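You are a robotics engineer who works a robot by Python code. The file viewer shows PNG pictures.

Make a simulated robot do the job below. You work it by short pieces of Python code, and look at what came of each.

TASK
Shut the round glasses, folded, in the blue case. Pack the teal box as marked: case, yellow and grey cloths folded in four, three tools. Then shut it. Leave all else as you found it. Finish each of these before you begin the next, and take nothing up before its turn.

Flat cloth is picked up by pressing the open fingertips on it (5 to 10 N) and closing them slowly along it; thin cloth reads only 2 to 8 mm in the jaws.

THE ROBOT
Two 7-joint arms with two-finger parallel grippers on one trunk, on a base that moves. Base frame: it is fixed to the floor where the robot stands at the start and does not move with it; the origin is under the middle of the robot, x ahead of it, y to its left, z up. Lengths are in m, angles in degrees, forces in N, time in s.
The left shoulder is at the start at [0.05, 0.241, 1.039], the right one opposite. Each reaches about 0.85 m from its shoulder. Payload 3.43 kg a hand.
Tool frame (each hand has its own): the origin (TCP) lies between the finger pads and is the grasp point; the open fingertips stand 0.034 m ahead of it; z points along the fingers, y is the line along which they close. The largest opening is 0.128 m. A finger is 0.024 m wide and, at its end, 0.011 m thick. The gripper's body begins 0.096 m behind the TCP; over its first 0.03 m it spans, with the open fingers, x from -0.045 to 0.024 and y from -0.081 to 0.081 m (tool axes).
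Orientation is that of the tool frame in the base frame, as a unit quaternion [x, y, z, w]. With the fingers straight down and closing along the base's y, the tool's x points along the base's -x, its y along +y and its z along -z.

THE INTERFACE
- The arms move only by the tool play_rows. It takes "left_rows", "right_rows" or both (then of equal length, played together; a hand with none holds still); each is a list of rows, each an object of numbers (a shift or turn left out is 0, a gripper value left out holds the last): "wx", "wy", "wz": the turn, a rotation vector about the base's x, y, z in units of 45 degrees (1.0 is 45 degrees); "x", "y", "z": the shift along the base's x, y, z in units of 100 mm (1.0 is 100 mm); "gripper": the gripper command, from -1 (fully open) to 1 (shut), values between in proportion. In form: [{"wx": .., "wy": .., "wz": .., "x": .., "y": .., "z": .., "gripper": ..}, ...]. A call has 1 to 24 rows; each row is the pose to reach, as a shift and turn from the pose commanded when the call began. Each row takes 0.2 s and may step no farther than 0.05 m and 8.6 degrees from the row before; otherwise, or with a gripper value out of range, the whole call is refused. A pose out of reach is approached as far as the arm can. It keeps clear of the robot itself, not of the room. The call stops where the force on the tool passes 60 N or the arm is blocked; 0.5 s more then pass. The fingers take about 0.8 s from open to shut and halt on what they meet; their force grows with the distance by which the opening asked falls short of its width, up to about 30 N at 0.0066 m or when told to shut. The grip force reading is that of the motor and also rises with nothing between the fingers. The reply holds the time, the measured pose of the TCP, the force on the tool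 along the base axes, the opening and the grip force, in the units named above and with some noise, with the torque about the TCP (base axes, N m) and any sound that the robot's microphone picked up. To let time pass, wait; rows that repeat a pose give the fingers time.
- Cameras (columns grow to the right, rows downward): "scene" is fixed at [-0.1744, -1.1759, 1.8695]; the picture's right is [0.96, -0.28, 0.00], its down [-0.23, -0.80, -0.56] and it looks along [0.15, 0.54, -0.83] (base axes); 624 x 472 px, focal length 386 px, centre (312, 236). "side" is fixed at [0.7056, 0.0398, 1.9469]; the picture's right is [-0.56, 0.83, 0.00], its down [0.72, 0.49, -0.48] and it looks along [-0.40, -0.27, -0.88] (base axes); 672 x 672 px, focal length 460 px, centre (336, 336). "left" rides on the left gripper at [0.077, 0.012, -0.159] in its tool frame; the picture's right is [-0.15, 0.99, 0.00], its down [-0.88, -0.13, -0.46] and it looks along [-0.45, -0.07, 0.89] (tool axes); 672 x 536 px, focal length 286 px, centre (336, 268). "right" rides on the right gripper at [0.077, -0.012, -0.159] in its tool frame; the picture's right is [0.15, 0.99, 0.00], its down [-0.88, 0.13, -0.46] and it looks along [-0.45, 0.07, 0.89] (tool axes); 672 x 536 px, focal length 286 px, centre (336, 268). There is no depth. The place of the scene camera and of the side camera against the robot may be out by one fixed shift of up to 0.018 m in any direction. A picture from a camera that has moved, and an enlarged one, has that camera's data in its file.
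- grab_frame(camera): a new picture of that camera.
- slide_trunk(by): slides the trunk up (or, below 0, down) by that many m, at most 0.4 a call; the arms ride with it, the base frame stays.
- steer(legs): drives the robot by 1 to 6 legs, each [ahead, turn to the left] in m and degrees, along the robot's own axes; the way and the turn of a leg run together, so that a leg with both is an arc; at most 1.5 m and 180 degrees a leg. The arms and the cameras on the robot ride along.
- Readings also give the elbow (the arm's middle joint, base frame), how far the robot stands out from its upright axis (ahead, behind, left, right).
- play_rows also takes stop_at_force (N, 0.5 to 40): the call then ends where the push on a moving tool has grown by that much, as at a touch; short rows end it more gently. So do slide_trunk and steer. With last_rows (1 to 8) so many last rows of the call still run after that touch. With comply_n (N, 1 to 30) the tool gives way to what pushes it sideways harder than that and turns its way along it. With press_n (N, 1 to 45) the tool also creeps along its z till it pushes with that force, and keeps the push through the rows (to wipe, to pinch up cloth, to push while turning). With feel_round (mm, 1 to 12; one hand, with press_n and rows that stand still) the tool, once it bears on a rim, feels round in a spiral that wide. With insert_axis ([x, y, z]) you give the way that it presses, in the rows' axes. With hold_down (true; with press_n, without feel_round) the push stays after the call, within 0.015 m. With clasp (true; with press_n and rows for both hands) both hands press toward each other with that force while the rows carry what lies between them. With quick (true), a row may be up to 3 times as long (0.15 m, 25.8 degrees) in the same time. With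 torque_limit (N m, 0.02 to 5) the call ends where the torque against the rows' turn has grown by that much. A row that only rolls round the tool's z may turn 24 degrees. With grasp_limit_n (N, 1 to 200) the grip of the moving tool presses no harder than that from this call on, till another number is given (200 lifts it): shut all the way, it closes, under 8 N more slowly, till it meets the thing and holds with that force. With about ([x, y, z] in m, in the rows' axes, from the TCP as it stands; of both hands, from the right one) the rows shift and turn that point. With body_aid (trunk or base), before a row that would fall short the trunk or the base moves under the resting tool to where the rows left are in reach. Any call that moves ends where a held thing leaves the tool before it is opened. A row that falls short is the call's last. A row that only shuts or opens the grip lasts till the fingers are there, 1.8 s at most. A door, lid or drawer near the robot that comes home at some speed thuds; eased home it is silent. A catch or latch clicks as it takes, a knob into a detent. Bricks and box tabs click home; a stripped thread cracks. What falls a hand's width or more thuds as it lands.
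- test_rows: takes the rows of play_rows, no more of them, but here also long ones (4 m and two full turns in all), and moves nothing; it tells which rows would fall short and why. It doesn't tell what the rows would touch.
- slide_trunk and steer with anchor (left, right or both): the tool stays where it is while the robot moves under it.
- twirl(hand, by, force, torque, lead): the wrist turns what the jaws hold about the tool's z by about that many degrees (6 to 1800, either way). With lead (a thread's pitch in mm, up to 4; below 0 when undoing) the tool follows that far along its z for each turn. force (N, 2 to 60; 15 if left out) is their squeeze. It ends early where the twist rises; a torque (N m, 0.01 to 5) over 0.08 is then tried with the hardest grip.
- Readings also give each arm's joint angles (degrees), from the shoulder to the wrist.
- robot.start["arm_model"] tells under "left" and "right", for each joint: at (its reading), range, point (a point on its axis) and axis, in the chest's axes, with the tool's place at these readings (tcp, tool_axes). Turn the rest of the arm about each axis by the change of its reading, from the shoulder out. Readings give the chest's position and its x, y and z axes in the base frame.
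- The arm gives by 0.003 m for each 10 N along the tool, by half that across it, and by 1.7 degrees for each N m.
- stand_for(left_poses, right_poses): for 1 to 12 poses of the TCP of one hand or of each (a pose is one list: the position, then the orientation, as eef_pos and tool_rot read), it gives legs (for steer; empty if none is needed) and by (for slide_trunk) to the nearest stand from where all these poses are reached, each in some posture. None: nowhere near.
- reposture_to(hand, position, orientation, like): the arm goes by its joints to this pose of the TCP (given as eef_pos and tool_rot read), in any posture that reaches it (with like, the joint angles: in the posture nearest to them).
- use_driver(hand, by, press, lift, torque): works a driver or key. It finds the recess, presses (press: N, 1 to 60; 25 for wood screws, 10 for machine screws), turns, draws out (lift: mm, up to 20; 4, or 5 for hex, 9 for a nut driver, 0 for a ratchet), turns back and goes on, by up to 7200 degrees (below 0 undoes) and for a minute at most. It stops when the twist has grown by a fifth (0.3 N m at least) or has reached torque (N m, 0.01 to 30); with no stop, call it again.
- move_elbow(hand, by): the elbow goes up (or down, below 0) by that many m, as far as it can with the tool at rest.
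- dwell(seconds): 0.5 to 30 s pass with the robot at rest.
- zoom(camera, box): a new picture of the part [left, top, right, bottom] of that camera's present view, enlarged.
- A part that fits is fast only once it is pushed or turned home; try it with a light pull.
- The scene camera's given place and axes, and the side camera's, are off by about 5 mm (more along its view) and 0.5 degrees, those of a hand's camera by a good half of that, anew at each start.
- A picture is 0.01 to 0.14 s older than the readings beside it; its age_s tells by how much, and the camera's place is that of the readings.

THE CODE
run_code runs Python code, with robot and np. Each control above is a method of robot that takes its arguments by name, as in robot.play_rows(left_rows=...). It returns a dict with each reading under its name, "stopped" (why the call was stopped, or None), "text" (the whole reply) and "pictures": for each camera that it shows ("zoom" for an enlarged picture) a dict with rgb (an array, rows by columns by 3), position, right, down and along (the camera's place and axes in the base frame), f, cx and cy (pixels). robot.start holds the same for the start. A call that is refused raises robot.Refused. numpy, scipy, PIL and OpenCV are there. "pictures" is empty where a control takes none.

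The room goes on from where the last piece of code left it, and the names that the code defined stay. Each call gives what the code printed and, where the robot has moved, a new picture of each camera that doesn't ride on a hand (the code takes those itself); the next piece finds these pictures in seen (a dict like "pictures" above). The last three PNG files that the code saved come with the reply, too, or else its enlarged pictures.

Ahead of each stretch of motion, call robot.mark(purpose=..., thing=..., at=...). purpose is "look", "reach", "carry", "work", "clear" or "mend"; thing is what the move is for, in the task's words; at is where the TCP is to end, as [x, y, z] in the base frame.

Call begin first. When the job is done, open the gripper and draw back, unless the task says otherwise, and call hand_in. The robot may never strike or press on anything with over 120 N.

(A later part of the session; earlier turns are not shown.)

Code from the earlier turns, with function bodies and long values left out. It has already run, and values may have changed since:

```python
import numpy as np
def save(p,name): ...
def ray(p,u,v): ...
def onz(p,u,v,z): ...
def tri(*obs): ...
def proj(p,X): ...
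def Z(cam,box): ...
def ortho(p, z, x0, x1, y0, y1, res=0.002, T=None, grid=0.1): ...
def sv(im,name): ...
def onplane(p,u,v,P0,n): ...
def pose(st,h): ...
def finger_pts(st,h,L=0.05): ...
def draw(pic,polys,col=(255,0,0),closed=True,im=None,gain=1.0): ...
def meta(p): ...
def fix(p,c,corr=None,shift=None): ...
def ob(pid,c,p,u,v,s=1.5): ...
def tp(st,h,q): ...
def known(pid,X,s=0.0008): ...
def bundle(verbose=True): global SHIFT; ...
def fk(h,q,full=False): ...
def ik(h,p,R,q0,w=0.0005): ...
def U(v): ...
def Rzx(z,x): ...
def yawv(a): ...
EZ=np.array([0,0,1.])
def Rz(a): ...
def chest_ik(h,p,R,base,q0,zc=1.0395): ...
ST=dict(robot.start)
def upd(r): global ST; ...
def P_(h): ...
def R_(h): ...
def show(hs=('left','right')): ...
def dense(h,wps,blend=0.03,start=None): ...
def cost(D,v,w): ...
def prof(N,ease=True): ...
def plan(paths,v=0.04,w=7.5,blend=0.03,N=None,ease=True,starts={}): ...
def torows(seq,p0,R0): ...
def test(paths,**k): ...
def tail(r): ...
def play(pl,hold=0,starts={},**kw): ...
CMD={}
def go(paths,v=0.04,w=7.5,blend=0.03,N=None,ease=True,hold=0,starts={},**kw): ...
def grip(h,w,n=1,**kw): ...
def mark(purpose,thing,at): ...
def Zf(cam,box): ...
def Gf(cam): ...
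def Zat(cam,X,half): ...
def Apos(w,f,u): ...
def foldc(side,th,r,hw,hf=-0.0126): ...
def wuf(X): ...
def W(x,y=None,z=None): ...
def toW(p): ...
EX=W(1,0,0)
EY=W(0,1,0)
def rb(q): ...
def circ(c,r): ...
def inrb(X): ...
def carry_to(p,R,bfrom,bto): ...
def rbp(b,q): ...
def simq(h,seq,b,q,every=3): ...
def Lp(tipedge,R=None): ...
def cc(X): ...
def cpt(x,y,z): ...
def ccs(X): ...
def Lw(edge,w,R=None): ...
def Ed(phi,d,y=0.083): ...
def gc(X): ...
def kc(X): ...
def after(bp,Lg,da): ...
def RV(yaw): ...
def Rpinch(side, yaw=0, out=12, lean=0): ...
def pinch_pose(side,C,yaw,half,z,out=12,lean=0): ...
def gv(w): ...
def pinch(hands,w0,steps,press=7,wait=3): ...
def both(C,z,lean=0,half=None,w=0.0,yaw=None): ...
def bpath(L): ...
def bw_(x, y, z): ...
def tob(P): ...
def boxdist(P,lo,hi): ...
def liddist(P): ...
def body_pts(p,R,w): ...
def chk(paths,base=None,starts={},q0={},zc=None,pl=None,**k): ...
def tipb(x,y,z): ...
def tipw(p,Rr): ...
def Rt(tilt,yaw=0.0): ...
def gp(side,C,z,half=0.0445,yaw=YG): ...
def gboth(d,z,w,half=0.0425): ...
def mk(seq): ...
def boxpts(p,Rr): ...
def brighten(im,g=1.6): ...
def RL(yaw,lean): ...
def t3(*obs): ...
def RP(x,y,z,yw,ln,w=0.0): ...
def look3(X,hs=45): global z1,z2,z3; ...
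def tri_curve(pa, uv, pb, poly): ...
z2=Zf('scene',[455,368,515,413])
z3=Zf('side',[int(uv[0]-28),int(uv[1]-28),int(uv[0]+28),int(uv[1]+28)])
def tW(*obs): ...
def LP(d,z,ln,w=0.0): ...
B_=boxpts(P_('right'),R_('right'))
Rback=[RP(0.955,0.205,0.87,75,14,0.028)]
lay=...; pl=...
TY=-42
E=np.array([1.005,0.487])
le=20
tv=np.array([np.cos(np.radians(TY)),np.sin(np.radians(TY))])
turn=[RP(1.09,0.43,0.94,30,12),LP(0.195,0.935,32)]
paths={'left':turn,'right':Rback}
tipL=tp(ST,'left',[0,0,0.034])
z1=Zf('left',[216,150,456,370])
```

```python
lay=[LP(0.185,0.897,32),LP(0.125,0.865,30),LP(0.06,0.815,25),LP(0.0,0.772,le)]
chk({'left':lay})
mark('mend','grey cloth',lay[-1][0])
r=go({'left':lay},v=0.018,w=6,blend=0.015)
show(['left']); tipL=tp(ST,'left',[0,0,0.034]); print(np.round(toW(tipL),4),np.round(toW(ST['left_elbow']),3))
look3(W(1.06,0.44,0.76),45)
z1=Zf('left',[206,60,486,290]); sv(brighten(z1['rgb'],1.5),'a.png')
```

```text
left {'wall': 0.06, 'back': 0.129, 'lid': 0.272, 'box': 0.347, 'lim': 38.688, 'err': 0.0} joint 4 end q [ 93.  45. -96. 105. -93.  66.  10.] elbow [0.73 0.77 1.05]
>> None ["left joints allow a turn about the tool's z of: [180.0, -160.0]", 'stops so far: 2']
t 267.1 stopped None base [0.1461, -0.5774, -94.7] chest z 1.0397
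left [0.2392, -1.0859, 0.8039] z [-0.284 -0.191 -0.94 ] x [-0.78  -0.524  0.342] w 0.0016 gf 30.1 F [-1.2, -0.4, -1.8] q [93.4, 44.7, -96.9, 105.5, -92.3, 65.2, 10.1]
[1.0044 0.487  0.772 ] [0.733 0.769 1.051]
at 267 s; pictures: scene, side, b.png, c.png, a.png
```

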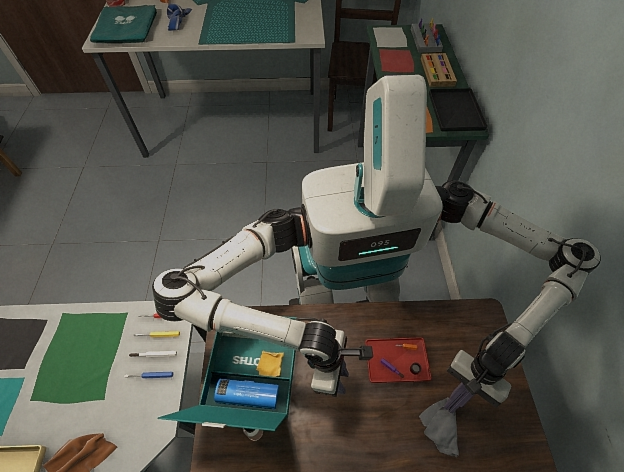

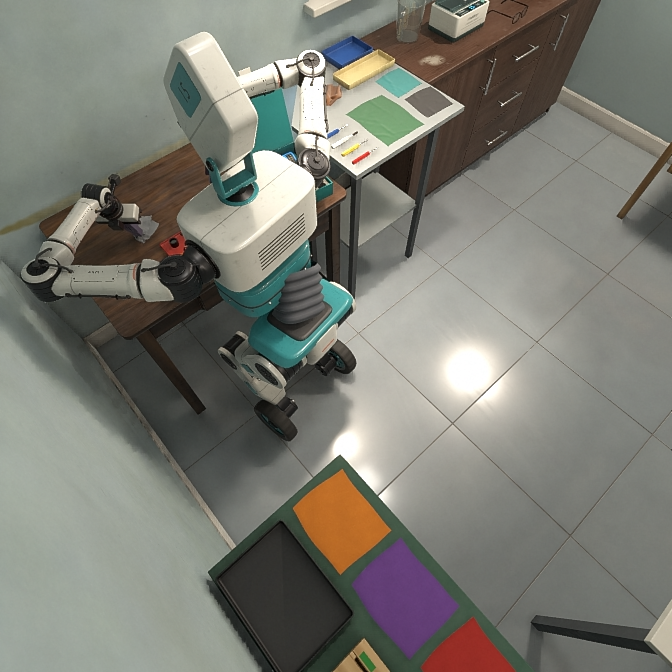

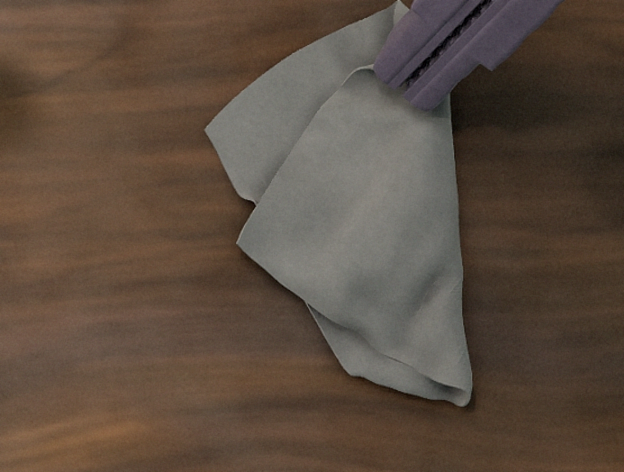

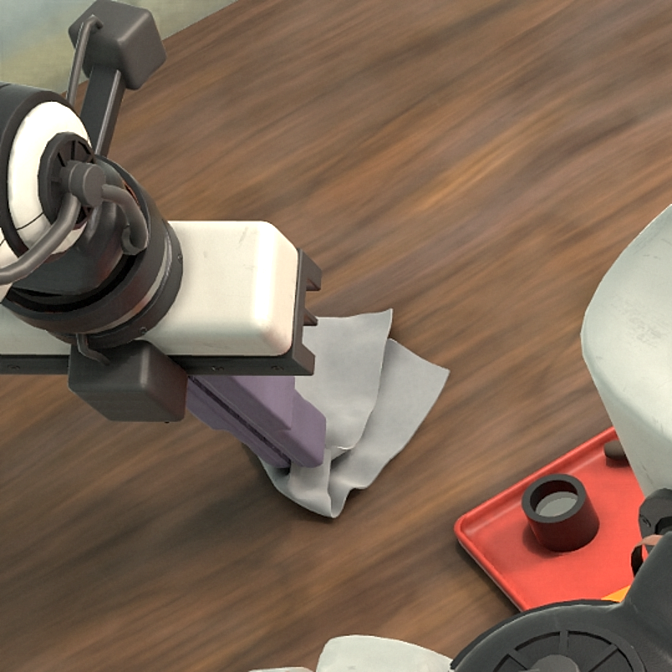

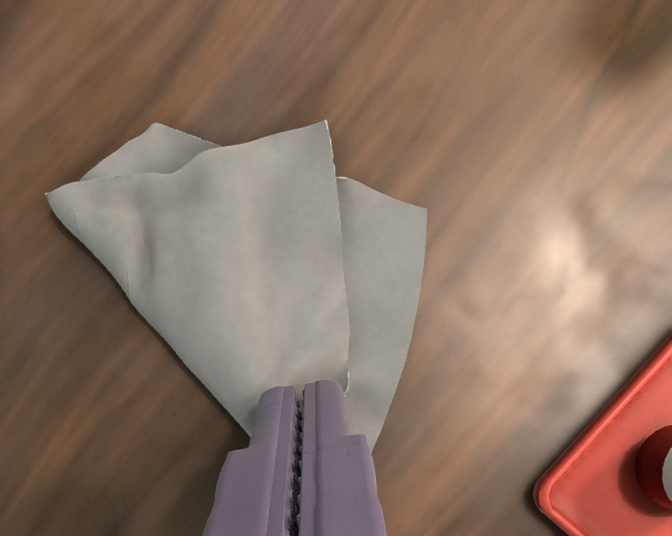

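```python
print('P1',tW((z1,327,120),(z2,237,243),(z3,391,309)))
print('P2',tW((z1,426,209),(z2,205,130),(z3,450,371)))
print('k',tW((z1,342,177),(z2,243,197),(z3,397,341)))
print('C1',tW((z1,153,124),(z2,352,376)))
print('C2',tW((z1,46,194),(z2,467,405)))
print('back',tW((z2,398,3),(z3,335,517)))
for uv in [(420,290),(400,370),(375,445)]: print(uv,np.round(toW(onz(z1,*uv,0.752)),4))
for uv in [(425,425),(380,480),(350,490)]: print(uv,np.round(toW(onz(z3,*uv,0.752)),4))
zb=Zf('scene',[430,385,475,420]); sv(brighten(zb['rgb'],2.0),'b.png')
zc=Zf('side',[128,216,164,246]); sv(brighten(zc['rgb'],1.7),'c.png')
```

```text
P1 (array([1.0601, 0.4116, 0.76  ]), array([0.0001, 0.0003, 0.0003]))
P2 (array([1.0195, 0.4093, 0.7501]), array([0.0003, 0.0001, 0.0002]))
k (array([1.0453, 0.4192, 0.7557]), array([0.0017, 0.0018, 0.0004]))
C1 (array([1.1048, 0.4466, 0.7543]), array([0.0002, 0.0002]))
C2 (array([1.1161, 0.4855, 0.7596]), array([0.0003, 0.0003]))
back (array([0.9761, 0.4936, 0.7529]), array([0.0006, 0.0006]))
(420, 290) [1.004  0.4306 0.752 ]
(400, 370) [0.992  0.4545 0.752 ]
(375, 445) [0.9819 0.4791 0.752 ]
(425, 425) [0.9969 0.4349 0.752 ]
(380, 480) [0.982  0.4669 0.752 ]
(350, 490) [0.9859 0.4799 0.752 ]
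at 267 s; pictures: b.png, c.png
```

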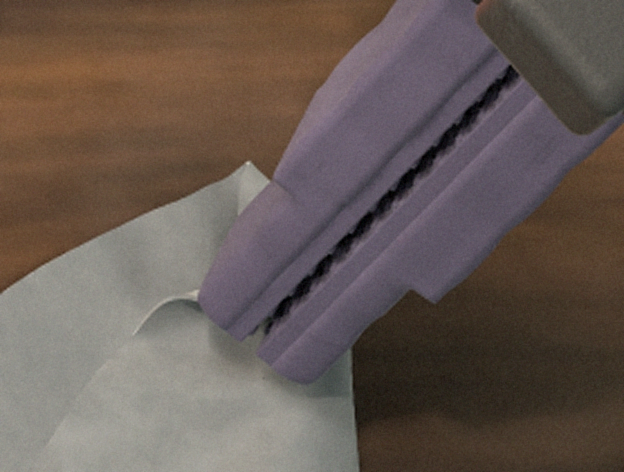

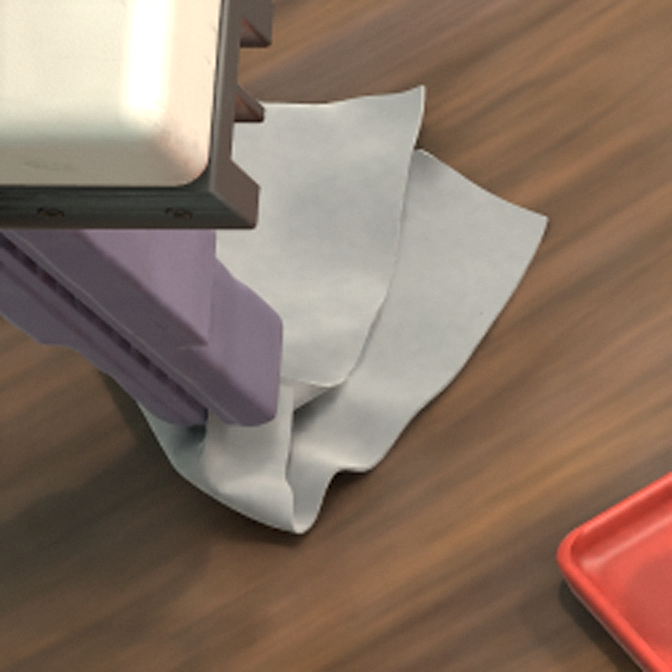

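```python
Lp=[RP(1.0,0.505,0.80,30,0),(tipw(W(0.992,0.535,0.80),Rt(13,12)),Rt(13,12),0.0)]
Rp=[RP(1.01,0.33,0.84,100,18,0.021)]
paths={'left':Lp,'right':Rp}
chk(paths)
pl=plan(paths,v=0.03,w=7.5)
print([round(float(np.linalg.norm(boxpts(a_[0],a_[1])[:,None]-boxpts(b_[0],b_[1])[None],axis=2).min()),3) for a_,b_ in zip(pl['left'],pl['right'])])
```

```text
left {'wall': 0.063, 'back': 0.208, 'lid': 0.36, 'box': 0.365, 'lim': 30.298, 'err': 0.0} joint 6 end q [100.  44. -99.  93. -75.  77. 139.] elbow [0.73 0.77 1.08]
right {'wall': 0.518, 'back': 0.189, 'lid': 0.082, 'box': 0.189, 'lim': 26.593, 'err': 0.0} joint 4 end q [ 106.   27. -102.   90.  -66.   70.  -32.] elbow [ 0.9  -0.03  1.11]
[0.224, 0.206, 0.191, 0.179, 0.17, 0.165, 0.159, 0.145, 0.135, 0.129, 0.129, 0.132, 0.138, 0.147, 0.157, 0.169, 0.173, 0.174, 0.176, 0.177]
at 267 s; pictures: none, as the robot has not moved
```

```python
mark('mend','grey cloth',Rp[-1][0])
r=go(paths,v=0.03,w=7.5)
show(['left','right']); print(np.round(toW(ST['left_elbow']),3))
look3(W(1.04,0.47,0.76),45)
z1=Zf('right',[206,10,466,250]); sv(brighten(z1['rgb'],1.5),'a.png')
```

```text
>> None ["left joints allow a turn about the tool's z of: [310.0, -30.0]", "right joints allow a turn about the tool's z of: [230.0, -140.0]", 'stops so far: 2']
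t 271.6 stopped None base [0.1461, -0.5774, -94.7] chest z 1.0406
left [0.2869, -1.0925, 0.8329] z [-0.224  0.012 -0.974] x [ 0.974 -0.035 -0.225] w 0.0013 gf 29.9 F [-0.7, 0.2, -1.0] q [99.0, 43.9, -98.7, 92.5, -75.0, 77.4, 139.4]
right [0.0654, -1.059, 0.8724] z [ 0.308 -0.02  -0.951] x [ 0.949 -0.064  0.308] w 0.0208 gf 0.1 F [0.7, -0.6, 0.2] q [106.1, 27.7, -102.1, 90.4, -66.3, 70.2, -32.3]
[0.734 0.766 1.075]
at 272 s; pictures: scene, side, b.png, c.png, a.png
```

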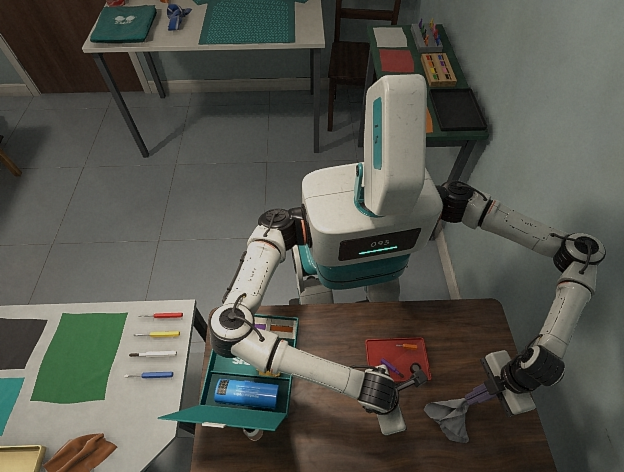

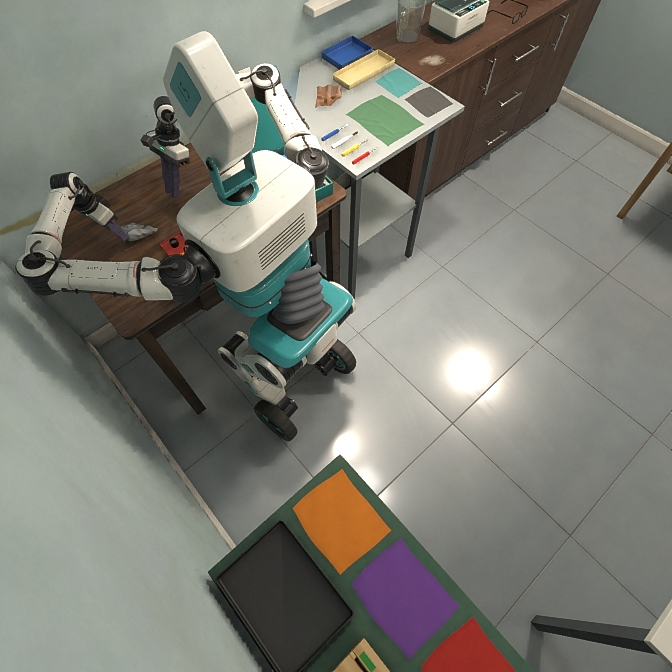

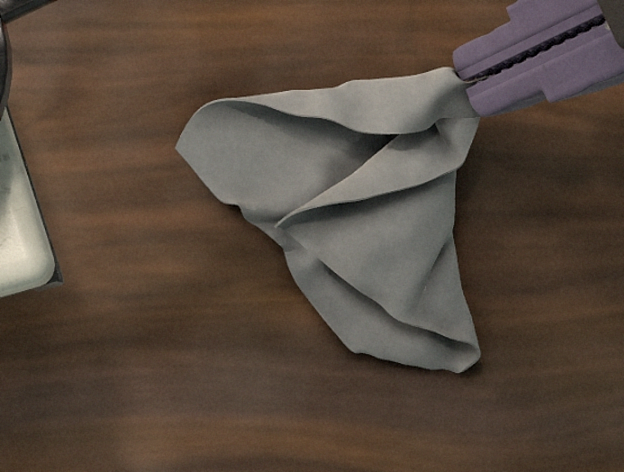

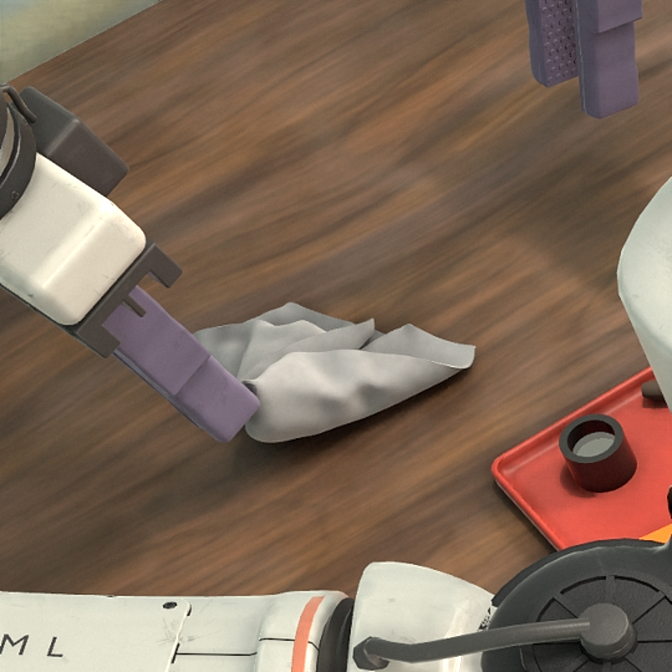

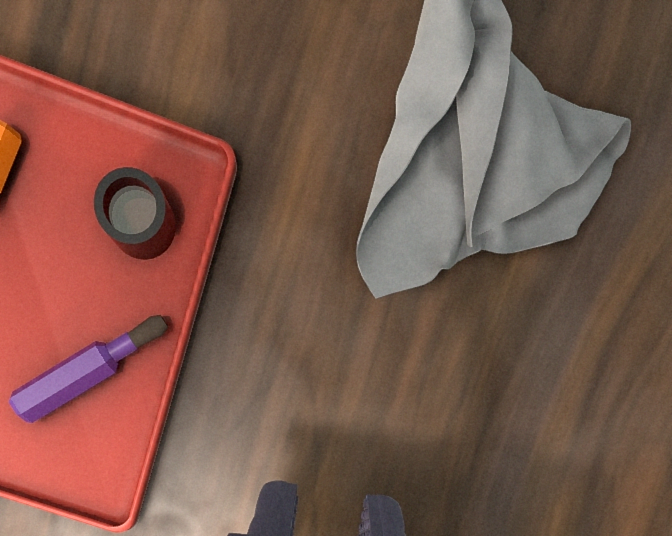

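```python
print('P2',tW((z1,377,297),(z2,176,148),(z3,475,346)))
print('k',tW((z1,440,272),(z2,225,203),(z3,409,324)))
print('P1',tW((z1,471,246),(z2,278,225),(z3,374,319)))
print('curl',tW((z1,358,250),(z2,208,103),(z3,470,367)))
print('C1',tW((z1,577,235),(z2,353,352),(z3,292,302)))
print('C2',tW((z1,630,120),(z2,478,358)))
for uv in [(455,265),(482,250),(520,250)]: print(np.round(toW(onz(z1,*uv,0.753)),4))
za=Zf('right',[330,70,410,150]); sv(brighten(za['rgb'],1.5),'a.png')
zb=Zf('scene',[420,396,452,428]); sv(brighten(zb['rgb'],2.0),'b.png')
```

```text
P2 (array([1.0047, 0.4245, 0.7506]), array([0.0003, 0.0001, 0.0002]))
k (array([1.0268, 0.44  , 0.7587]), array([0.001 , 0.0028, 0.0018]))
P1 (array([1.0353, 0.4535, 0.7644]), array([0.0005, 0.0008, 0.0005]))
curl (array([0.9897, 0.4367, 0.7579]), array([0.0017, 0.0016, 0.0031]))
C1 (array([1.0783, 0.475 , 0.7566]), array([0.0009, 0.0003, 0.0011]))
C2 (array([1.082 , 0.52  , 0.7637]), array([0.001, 0.001]))
[1.0331 0.4478 0.753 ]
[1.0423 0.4576 0.753 ]
[1.0582 0.4631 0.753 ]
at 272 s; pictures: a.png, b.png
```

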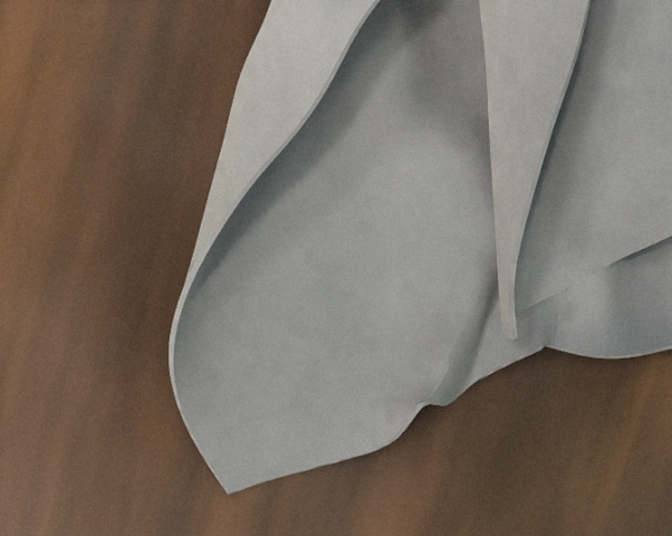

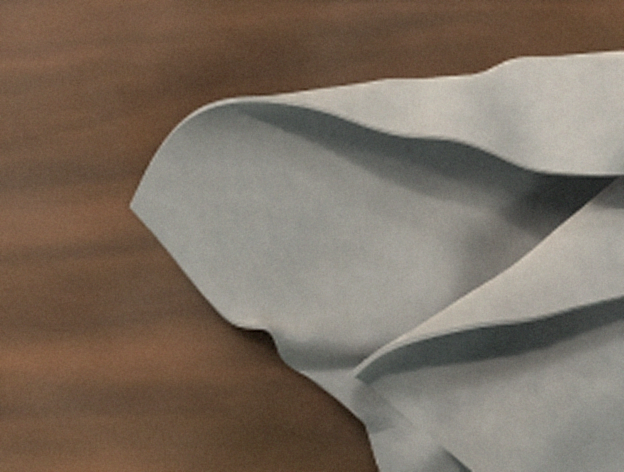

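```python
def boxpts(p,Rr):
    P=[[x,y,z] for x in (-0.047,-0.01,0.026) for y in np.linspace(-0.083,0.083,9) for z in (-0.096,-0.115,-0.135,-0.155)]
    P+=[[0.077+dx,dy,-0.159+dz] for dx in (-0.02,0.022) for dy in (-0.03,0.03) for dz in (-0.02,0.02)]
    P+=[[x,y,z] for x in (-0.012,0.012) for y in (-0.025,0.025) for z in (0.034,0,-0.03,-0.06)]
    P+=[[0.048*np.cos(a),0.048*np.sin(a),z] for a in np.arange(0,6.2,0.785) for z in (-0.18,-0.21,-0.24,-0.27)]
    return p+Rr.apply(P)
def gap(paths,**k):
    pl=plan(paths,**k)
    n=len(next(iter(pl.values())))
    g=lambda h,i:(pl[h][i][:2] if h in pl else (P_(h),R_(h)))
    return [round(float(np.linalg.norm(boxpts(*g('left',i))[:,None]-boxpts(*g('right',i))[None],axis=2).min()),3) for i in range(n)]
ys=36.0; sd=np.array([np.cos(np.radians(ys)),np.sin(np.radians(ys))]); iw=np.array([-sd[1],sd[0]])
cq=np.array([1.0047,0.4245])+0.018*sd+0.002*iw; print(cq)
RR=RL(ys-90,2)
Rp=[RP(1.02,0.39,0.825,20,4,0.018),(tipw(W(cq[0]+0.003,cq[1]-0.004,0.79),RR),RR,0.018),(tipw(W(cq[0],cq[1],0.762),RR),RR,0.018)]
for yl,tl in [(25,18),(30,20),(22,22)]:
    Lp=[(tipw(W(0.992,0.535,0.80),Rt(tl,yl)),Rt(tl,yl),0.0)]
    paths={'left':Lp,'right':Rp}
    chk(paths); print(gap(paths,v=0.03,w=7.5))
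```

```text
[1.0181 0.4367]
left {'wall': 0.046, 'back': 0.222, 'lid': 0.446, 'box': 0.451, 'lim': 19.911, 'err': 0.0} joint 7 end q [ 99.  50. -99.  98. -76.  71. 152.] elbow [0.71 0.78 1.07]
right {'wall': 0.378, 'back': 0.182, 'lid': 0.089, 'box': 0.214, 'lim': 8.698, 'err': 0.0} joint 2 end q [ 108.  -14. -126.   55.  -53.   72.  120.] elbow [0.88 0.19 1.12]
[0.158, 0.146, 0.137, 0.129, 0.122, 0.107, 0.093, 0.082, 0.073, 0.065, 0.06, 0.047, 0.038, 0.029, 0.023, 0.022, 0.022, 0.021, 0.024, 0.028, 0.031, 0.031]
left {'wall': 0.039, 'back': 0.222, 'lid': 0.446, 'box': 0.448, 'lim': 14.467, 'err': 0.0} joint 7 end q [ 98.  52. -99. 101. -78.  68. 158.] elbow [0.7  0.79 1.07]
right {'wall': 0.378, 'back': 0.182, 'lid': 0.089, 'box': 0.214, 'lim': 8.698, 'err': 0.0} joint 2 end q [ 108.  -14. -126.   55.  -53.   72.  120.] elbow [0.88 0.19 1.12]
[0.158, 0.147, 0.137, 0.129, 0.121, 0.107, 0.093, 0.082, 0.073, 0.066, 0.059, 0.047, 0.038, 0.029, 0.025, 0.025, 0.025, 0.027, 0.031, 0.036, 0.04, 0.039]
left {'wall': 0.038, 'back': 0.222, 'lid': 0.446, 'box': 0.46, 'lim': 26.342, 'err': 0.0} joint 7 end q [ 97.  52. -97.  98. -74.  69. 146.] elbow [0.7  0.79 1.06]
right {'wall': 0.378, 'back': 0.182, 'lid': 0.089, 'box': 0.214, 'lim': 8.698, 'err': 0.0} joint 2 end q [ 108.  -14. -126.   55.  -53.   72.  120.] elbow [0.88 0.19 1.12]
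[0.158, 0.147, 0.138, 0.131, 0.125, 0.111, 0.097, 0.086, 0.077, 0.07, 0.065, 0.054, 0.045, 0.036, 0.031, 0.028, 0.029, 0.028, 0.031, 0.035, 0.037, 0.036]
at 272 s; pictures: none, as the robot has not moved
```

```python
RR=RL(31-90,2)
Rp=[RP(1.025,0.365,0.825,5,4,0.018),(tipw(W(cq[0]+0.010,cq[1]-0.028,0.795),RR),RR,0.018),(tipw(W(cq[0],cq[1],0.772),RR),RR,0.018),(tipw(W(cq[0],cq[1],0.760),RR),RR,0.018)]
Lp=[(tipw(W(0.992,0.535,0.80),Rt(20,24)),Rt(20,24),0.0)]
paths={'left':Lp,'right':Rp}
chk(paths); g=gap(paths,v=0.03,w=7.5,blend=0.01); print(g)
assert min(g)>0.028
mark('mend','grey cloth',Rp[-1][0])
r=go(paths,v=0.03,w=7.5,blend=0.01,grasp_limit_n=200)
show(['left','right']); print(np.round(toW(ST['left_elbow']),3), np.round(toW(tp(ST,'right',[0,0,0.034])),4))
look3(W(1.02,0.46,0.76),32)
z1=Zf('right',[276,190,396,310]); sv(brighten(z1['rgb'],1.5),'a.png')
```

```text
left {'wall': 0.041, 'back': 0.222, 'lid': 0.446, 'box': 0.456, 'lim': 22.399, 'err': 0.0} joint 7 end q [ 98.  51. -98.  98. -75.  70. 150.] elbow [0.7  0.79 1.07]
right {'wall': 0.383, 'back': 0.179, 'lid': 0.088, 'box': 0.214, 'lim': 8.439, 'err': 0.0} joint 2 end q [ 107.  -15. -126.   54.  -52.   72.  125.] elbow [0.88 0.19 1.12]
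[0.16, 0.152, 0.146, 0.142, 0.137, 0.125, 0.115, 0.107, 0.099, 0.094, 0.09, 0.079, 0.07, 0.062, 0.056, 0.053, 0.053, 0.053, 0.057, 0.061, 0.058, 0.04, 0.039]
>> None ["left joints allow a turn about the tool's z of: [320.0, -20.0]", "right joints allow a turn about the tool's z of: [50.0, -300.0]", 'stops so far: 2']
t 276.9 stopped None base [0.1461, -0.5774, -94.7] chest z 1.0412
left [0.29, -1.0897, 0.8326] z [-0.331 -0.063 -0.942] x [ 0.927  0.163 -0.337] w 0.0013 gf 29.3 F [-1.1, 0.9, -1.7] q [98.8, 50.3, -99.3, 98.6, -75.4, 69.3, 150.4]
right [0.178, -1.0927, 0.7937] z [-0.038 -0.014 -0.999] x [-0.954 -0.296  0.041] w 0.0179 gf 0.1 F [0.0, -0.9, -0.4] q [105.5, -12.4, -121.2, 55.7, -58.5, 73.4, 127.1]
[0.707 0.787 1.07 ] [1.018  0.4359 0.7597]
at 277 s; pictures: scene, side, b.png, c.png, a.png
```

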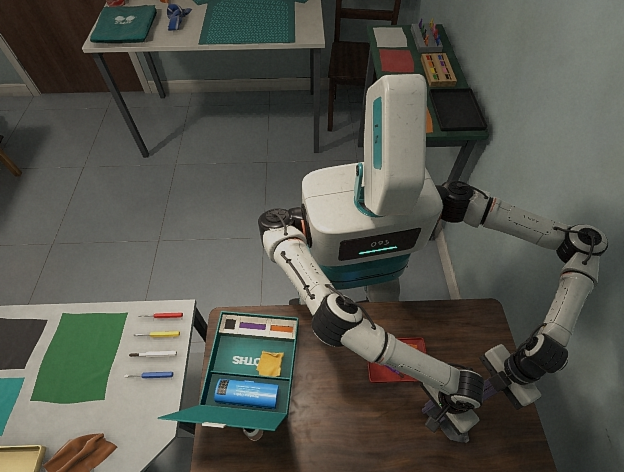

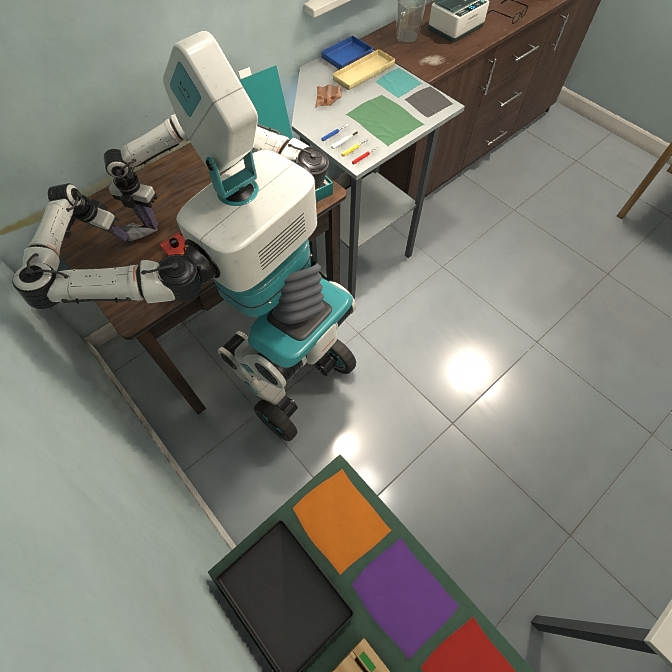

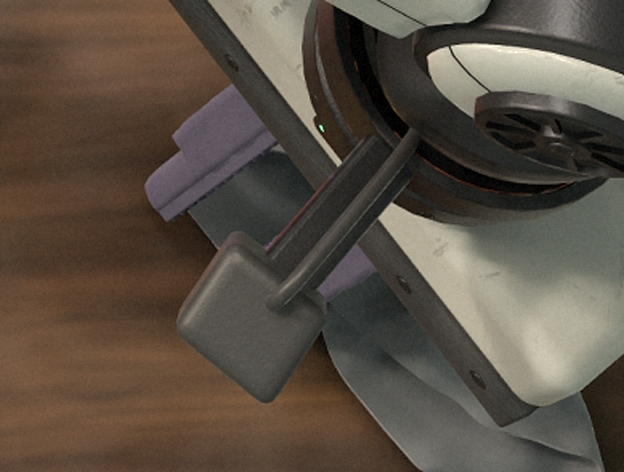

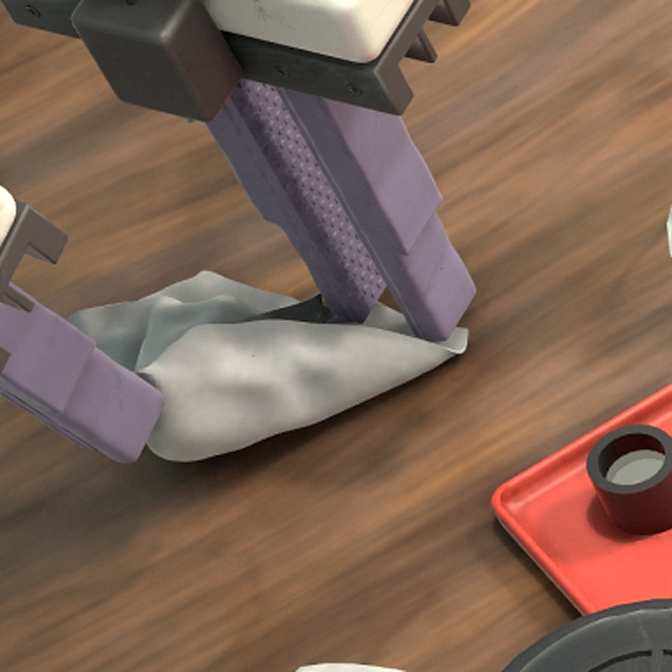

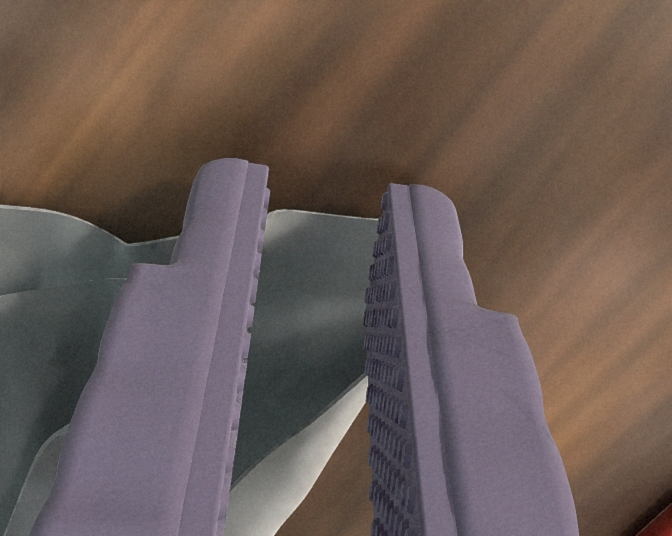

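```python
tipR=tp(ST,'right',[0,0,0.034])
for uv,zz in [((275,209),0.754),((378,217),0.751)]:
    X=onz(z1,*uv,zz); d=toW(X)[:2]-toW(tipR)[:2]; print(np.round(toW(X),4),'along',round(d@sd,4),'inward',round(d@iw,4))
q=cq+0.001*iw+0.0005*sd
pc3=tipw(W(q[0],q[1],0.7545),RR)
mark('mend','grey cloth',pc3)
r=go({'right':[(pc3,RR,0.018)]},v=0.01,w=5,ease=False)
r=pinch(['right'],0.018,[0.0125,0.0],press=7)
show(['right']); print(np.round(toW(tp(ST,'right',[0,0,0.034])),4))
look3(W(1.02,0.46,0.76),32)
z1=Zf('right',[276,190,396,310]); sv(brighten(z1['rgb'],1.5),'a.png')
```

```text
[1.0256 0.4393 0.754 ] along 0.0081 inward -0.0017
[1.0106 0.4301 0.751 ] along -0.0094 inward -0.0004
>> None ["right joints allow a turn about the tool's z of: [50.0, -300.0]", 'stops so far: 2']
["right joints allow a turn about the tool's z of: [50.0, -300.0]", 'stops so far: 2']
t 284.0 stopped None base [0.1461, -0.5774, -94.7] chest z 1.0412
right [0.1798, -1.0939, 0.7855] z [-0.027 -0.01  -1.   ] x [-0.957 -0.289  0.029] w 0.0019 gf 4.8 F [-0.4, -0.6, 7.0] q [104.2, -12.6, -121.4, 54.8, -58.7, 72.7, 127.1]
[1.0185 0.4383 0.7515]
at 284 s; pictures: scene, side, b.png, c.png, a.png
```

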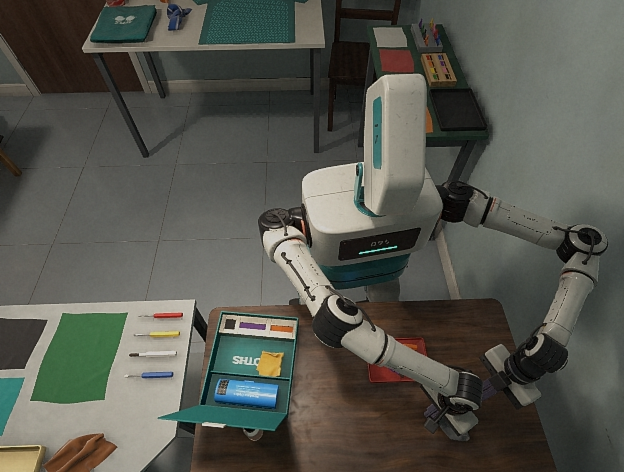

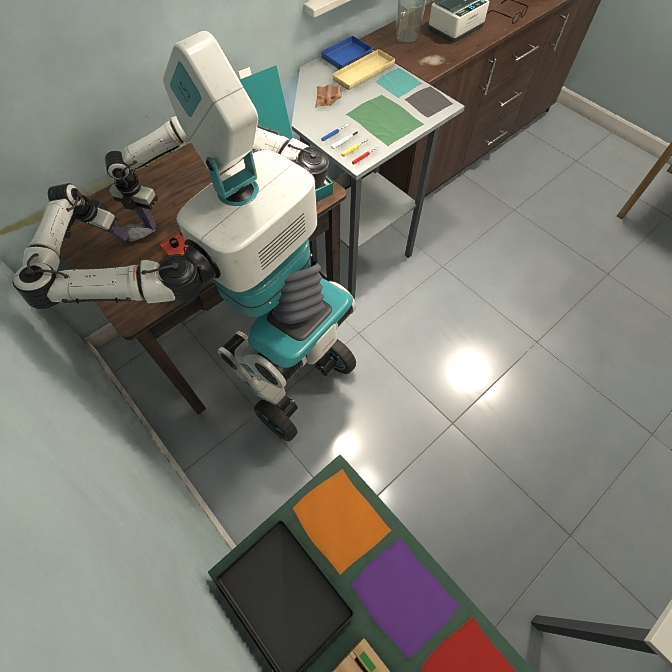

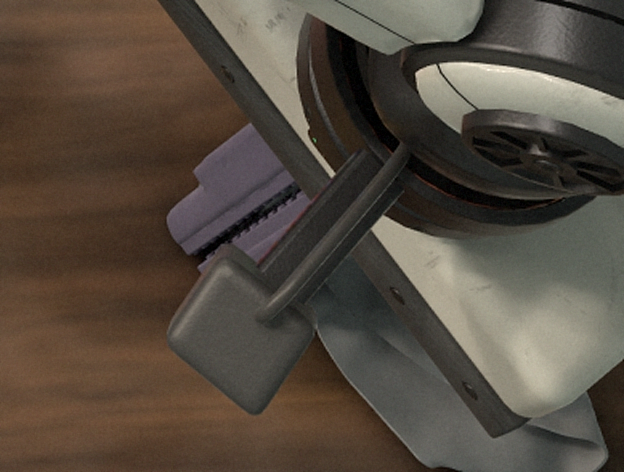

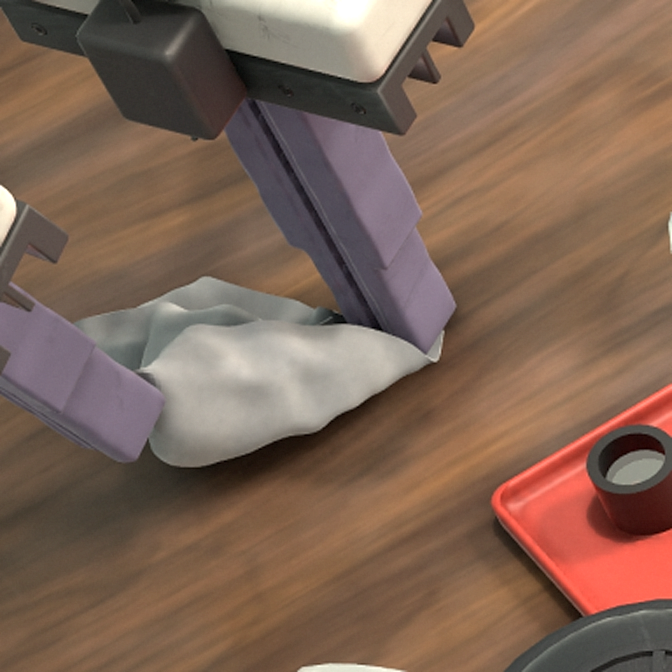

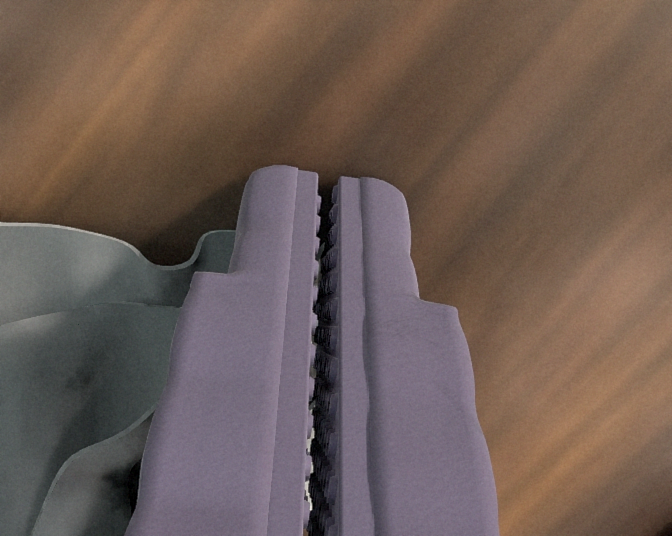

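```python
CMD['right']=(P_('right')+0.002*RR.apply([0,0,1]),RR)
YC=18.0
nv2=np.array([np.cos(np.radians(YC)),np.sin(np.radians(YC))]); lv2=np.array([-nv2[1],nv2[0]])
CC=np.array([1.055,0.445])
def cur(s,z,half=0.062,w=0.0,yc=None):
    a=CC+s*nv2+half*lv2; b=CC+s*nv2-half*lv2
    Rl_=Rt(10,YC); Rr_=RL(YC-90,-8)
    return {'left':(tipw(W(a[0],a[1],z),Rl_),Rl_,w),'right':(tipw(W(b[0],b[1],z),Rr_),Rr_,w)}
Rm=RL(-64,-3)
up={'left':[(tipw(W(1.0,0.528,0.84),Rt(16,21)),Rt(16,21),0.0),cur(0.03,0.885)['left']],
    'right':[(tipw(W(1.04,0.425,0.825),Rm),Rm,0.0),cur(0.03,0.885)['right']]}
layp=mk([cur(0.025,0.86),cur(-0.02,0.825),cur(-0.06,0.785),cur(-0.085,0.764)])
chk(up); chk({h:up[h]+layp[h] for h in up})
pl=plan(up,v=0.02,w=5)
print([round(float(np.linalg.norm(a_[0]+a_[1].apply([0,0,0.034])-b_[0]-b_[1].apply([0,0,0.034]))),3) for a_,b_ in zip(pl['left'],pl['right'])]); print(gap(up,v=0.02,w=5))
for h in layp: print(h,np.round(toW(layp[h][-1][0]),3))
```

```text
left {'wall': 0.048, 'back': 0.151, 'lid': 0.416, 'box': 0.456, 'lim': 22.425, 'err': 0.0} joint 7 end q [106.  28. -97.  68. -70.  88. 139.] elbow [0.78 0.7  1.12]
right {'wall': 0.389, 'back': 0.098, 'lid': 0.162, 'box': 0.215, 'lim': 11.349, 'err': 0.0} joint 2 end q [ 108.   -8. -115.   31.  -51.   89.  117.] elbow [0.89 0.16 1.13]
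left {'wall': 0.05, 'back': 0.155, 'lid': 0.383, 'box': 0.377, 'lim': 10.995, 'err': 0.0} joint 7 end q [  99.   40. -104.  104.  -82.   71.  161.] elbow [0.75 0.75 1.08]
right {'wall': 0.39, 'back': 0.112, 'lid': 0.123, 'box': 0.214, 'lim': 11.605, 'err': 0.0} joint 2 end q [ 111.   10. -122.   85.  -59.   60.  142.] elbow [0.91 0.06 1.14]
[0.111, 0.111, 0.11, 0.109, 0.109, 0.112, 0.115, 0.119, 0.122, 0.124]
[0.039, 0.043, 0.044, 0.047, 0.05, 0.055, 0.061, 0.065, 0.07, 0.072]
left [0.953 0.483 0.797]
right [0.995 0.355 0.798]
at 284 s; pictures: none, as the robot has not moved
```

```python
mark('mend','grey cloth',up['right'][-1][0])
r=go(up,v=0.02,w=5)
show(['left','right'])
for h in ['left','right']: print(h,np.round(toW(tp(ST,h,[0,0,0.034])),4),np.round(toW(ST[h+'_elbow']),3))
look3(W(1.083,0.454,0.84),50)
z1=Zf('left',[216,140,456,350]); sv(brighten(z1['rgb'],1.5),'a.png')
```

```text
>> None ["left joints allow a turn about the tool's z of: [310.0, -30.0]", "right joints allow a turn about the tool's z of: [60.0, -290.0]", 'stops so far: 2']
t 286.6 stopped None base [0.1461, -0.5774, -94.7] chest z 1.0412
left [0.2471, -1.1568, 0.9179] z [-0.181 -0.012 -0.983] x [ 0.981  0.067 -0.181] w 0.0013 gf 29.3 F [-0.7, -0.6, 0.1] q [105.6, 27.5, -96.5, 68.5, -70.7, 87.9, 139.6]
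right [0.112, -1.1653, 0.916] z [ 0.139  0.011 -0.99 ] x [-0.987 -0.073 -0.14 ] w 0.0019 gf 5.0 F [0.2, -1.1, -0.7] q [108.4, -7.0, -114.3, 32.9, -51.1, 88.2, 117.4]
left [1.0645 0.5137 0.8845] [0.785 0.699 1.115]
right [1.1021 0.3951 0.8823] [0.893 0.157 1.13 ]
at 289 s; pictures: scene, side, b.png, c.png, a.png
```

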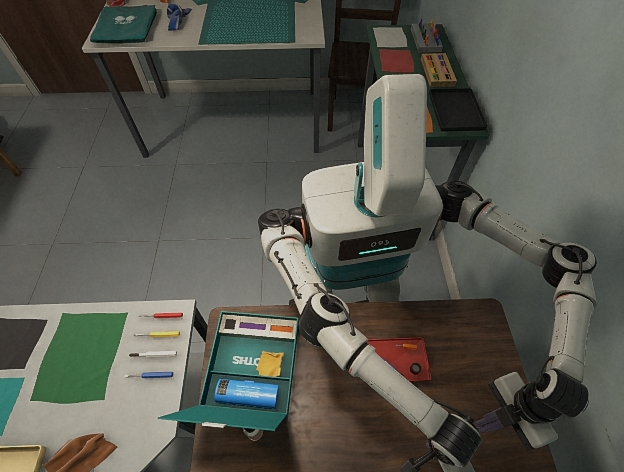

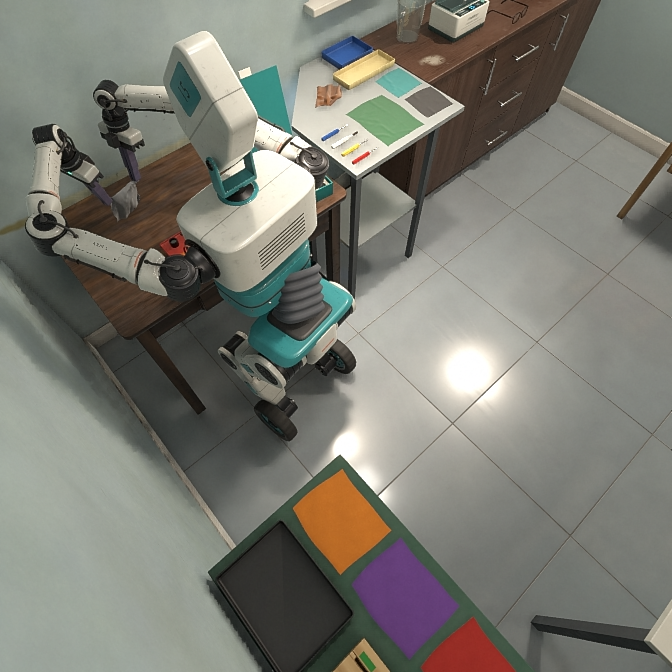

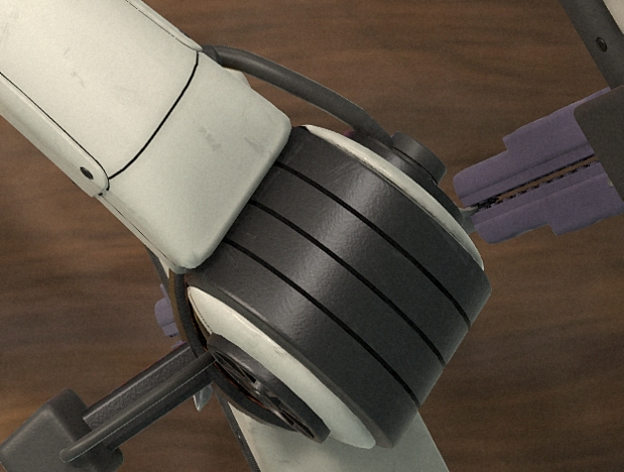

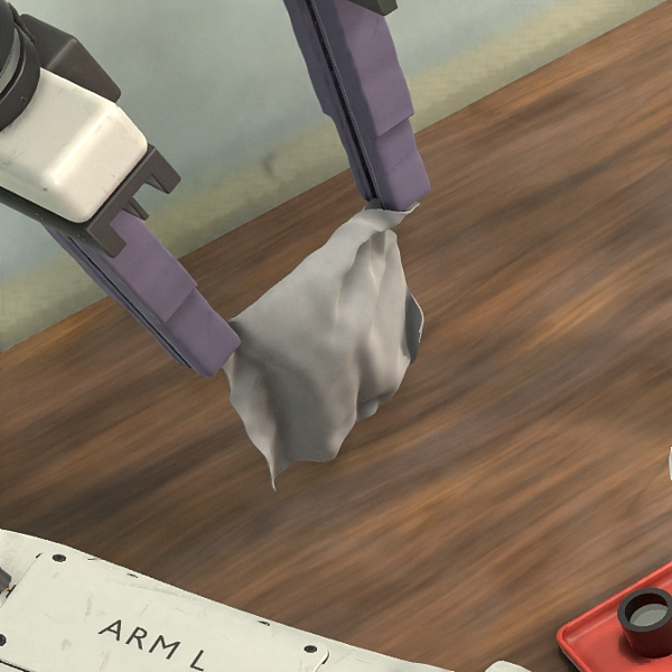

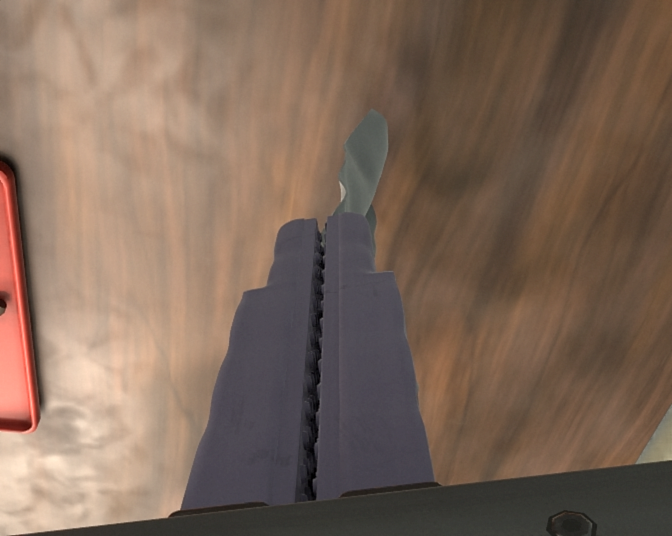

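```python
z1=Zf('right',[236,150,436,330]); sv(brighten(z1['rgb'],1.5),'a.png')
uv=np.ravel(proj(Gf('side'),W(1.083,0.454,0.84)))
z3=Zf('side',[int(uv[0]-26),int(uv[1]-26),int(uv[0]+26),int(uv[1]+26)]); sv(brighten(z3['rgb'],1.6),'c.png')
```

```text
at 289 s; pictures: a.png, c.png
```

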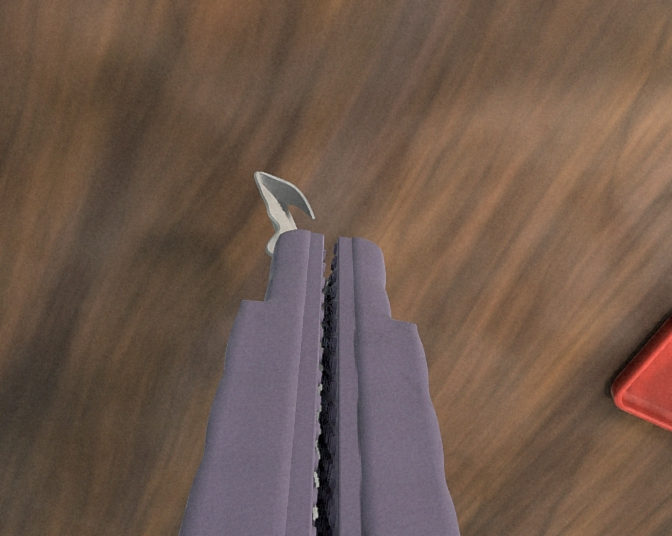

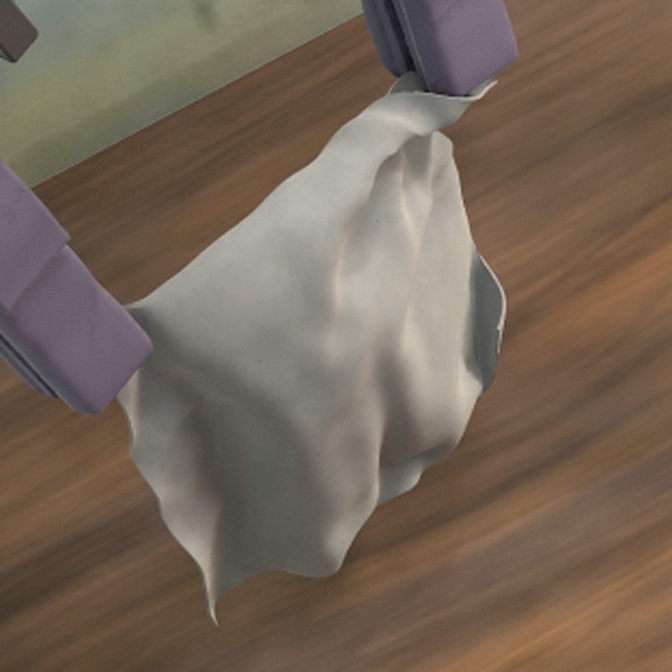

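```python
from scipy.spatial.transform import Rotation as Rot_
lb=lv2[0]*EX+lv2[1]*EY
def cur(s,z,half=0.063,w=0.0,ln=0.0,tl=10,tr=8):
    a=CC+s*nv2+half*lv2; b=CC+s*nv2-half*lv2
    Q=Rot_.from_rotvec(-np.radians(ln)*lb)   # wrist leans toward the robot
    Rl_=Q*Rt(tl,YC); Rr_=Q*RL(YC-90,-tr)
    return {'left':(tipw(W(a[0],a[1],z),Rl_),Rl_,w),'right':(tipw(W(b[0],b[1],z+0.001),Rr_),Rr_,w)}
print(cur(0,0.8,ln=10)['left'][1].apply([0,0,1])@EX)
layp=mk([cur(-0.045,0.892),cur(-0.070,0.888),cur(-0.066,0.866),cur(-0.025,0.832,ln=2),cur(0.015,0.792,ln=6),cur(0.05,0.766,ln=8)])
chk(layp); print(test(layp)['text'])
```

```text
0.21630048094836155
left {'wall': 0.087, 'back': 0.15, 'lid': 0.396, 'box': 0.418, 'lim': 15.205, 'err': 0.0} joint 7 end q [  96.   31. -102.   78.  -84.   70.  144.] elbow [0.78 0.71 1.07]
right {'wall': 0.45, 'back': 0.098, 'lid': 0.124, 'box': 0.208, 'lim': 21.028, 'err': 0.0} joint 2 end q [ 102.   -2. -119.   49.  -59.   65.  124.] elbow [0.91 0.13 1.09]
test 8 rows: every row is in reach
every row is in reach
at 289 s; pictures: scene, side
```

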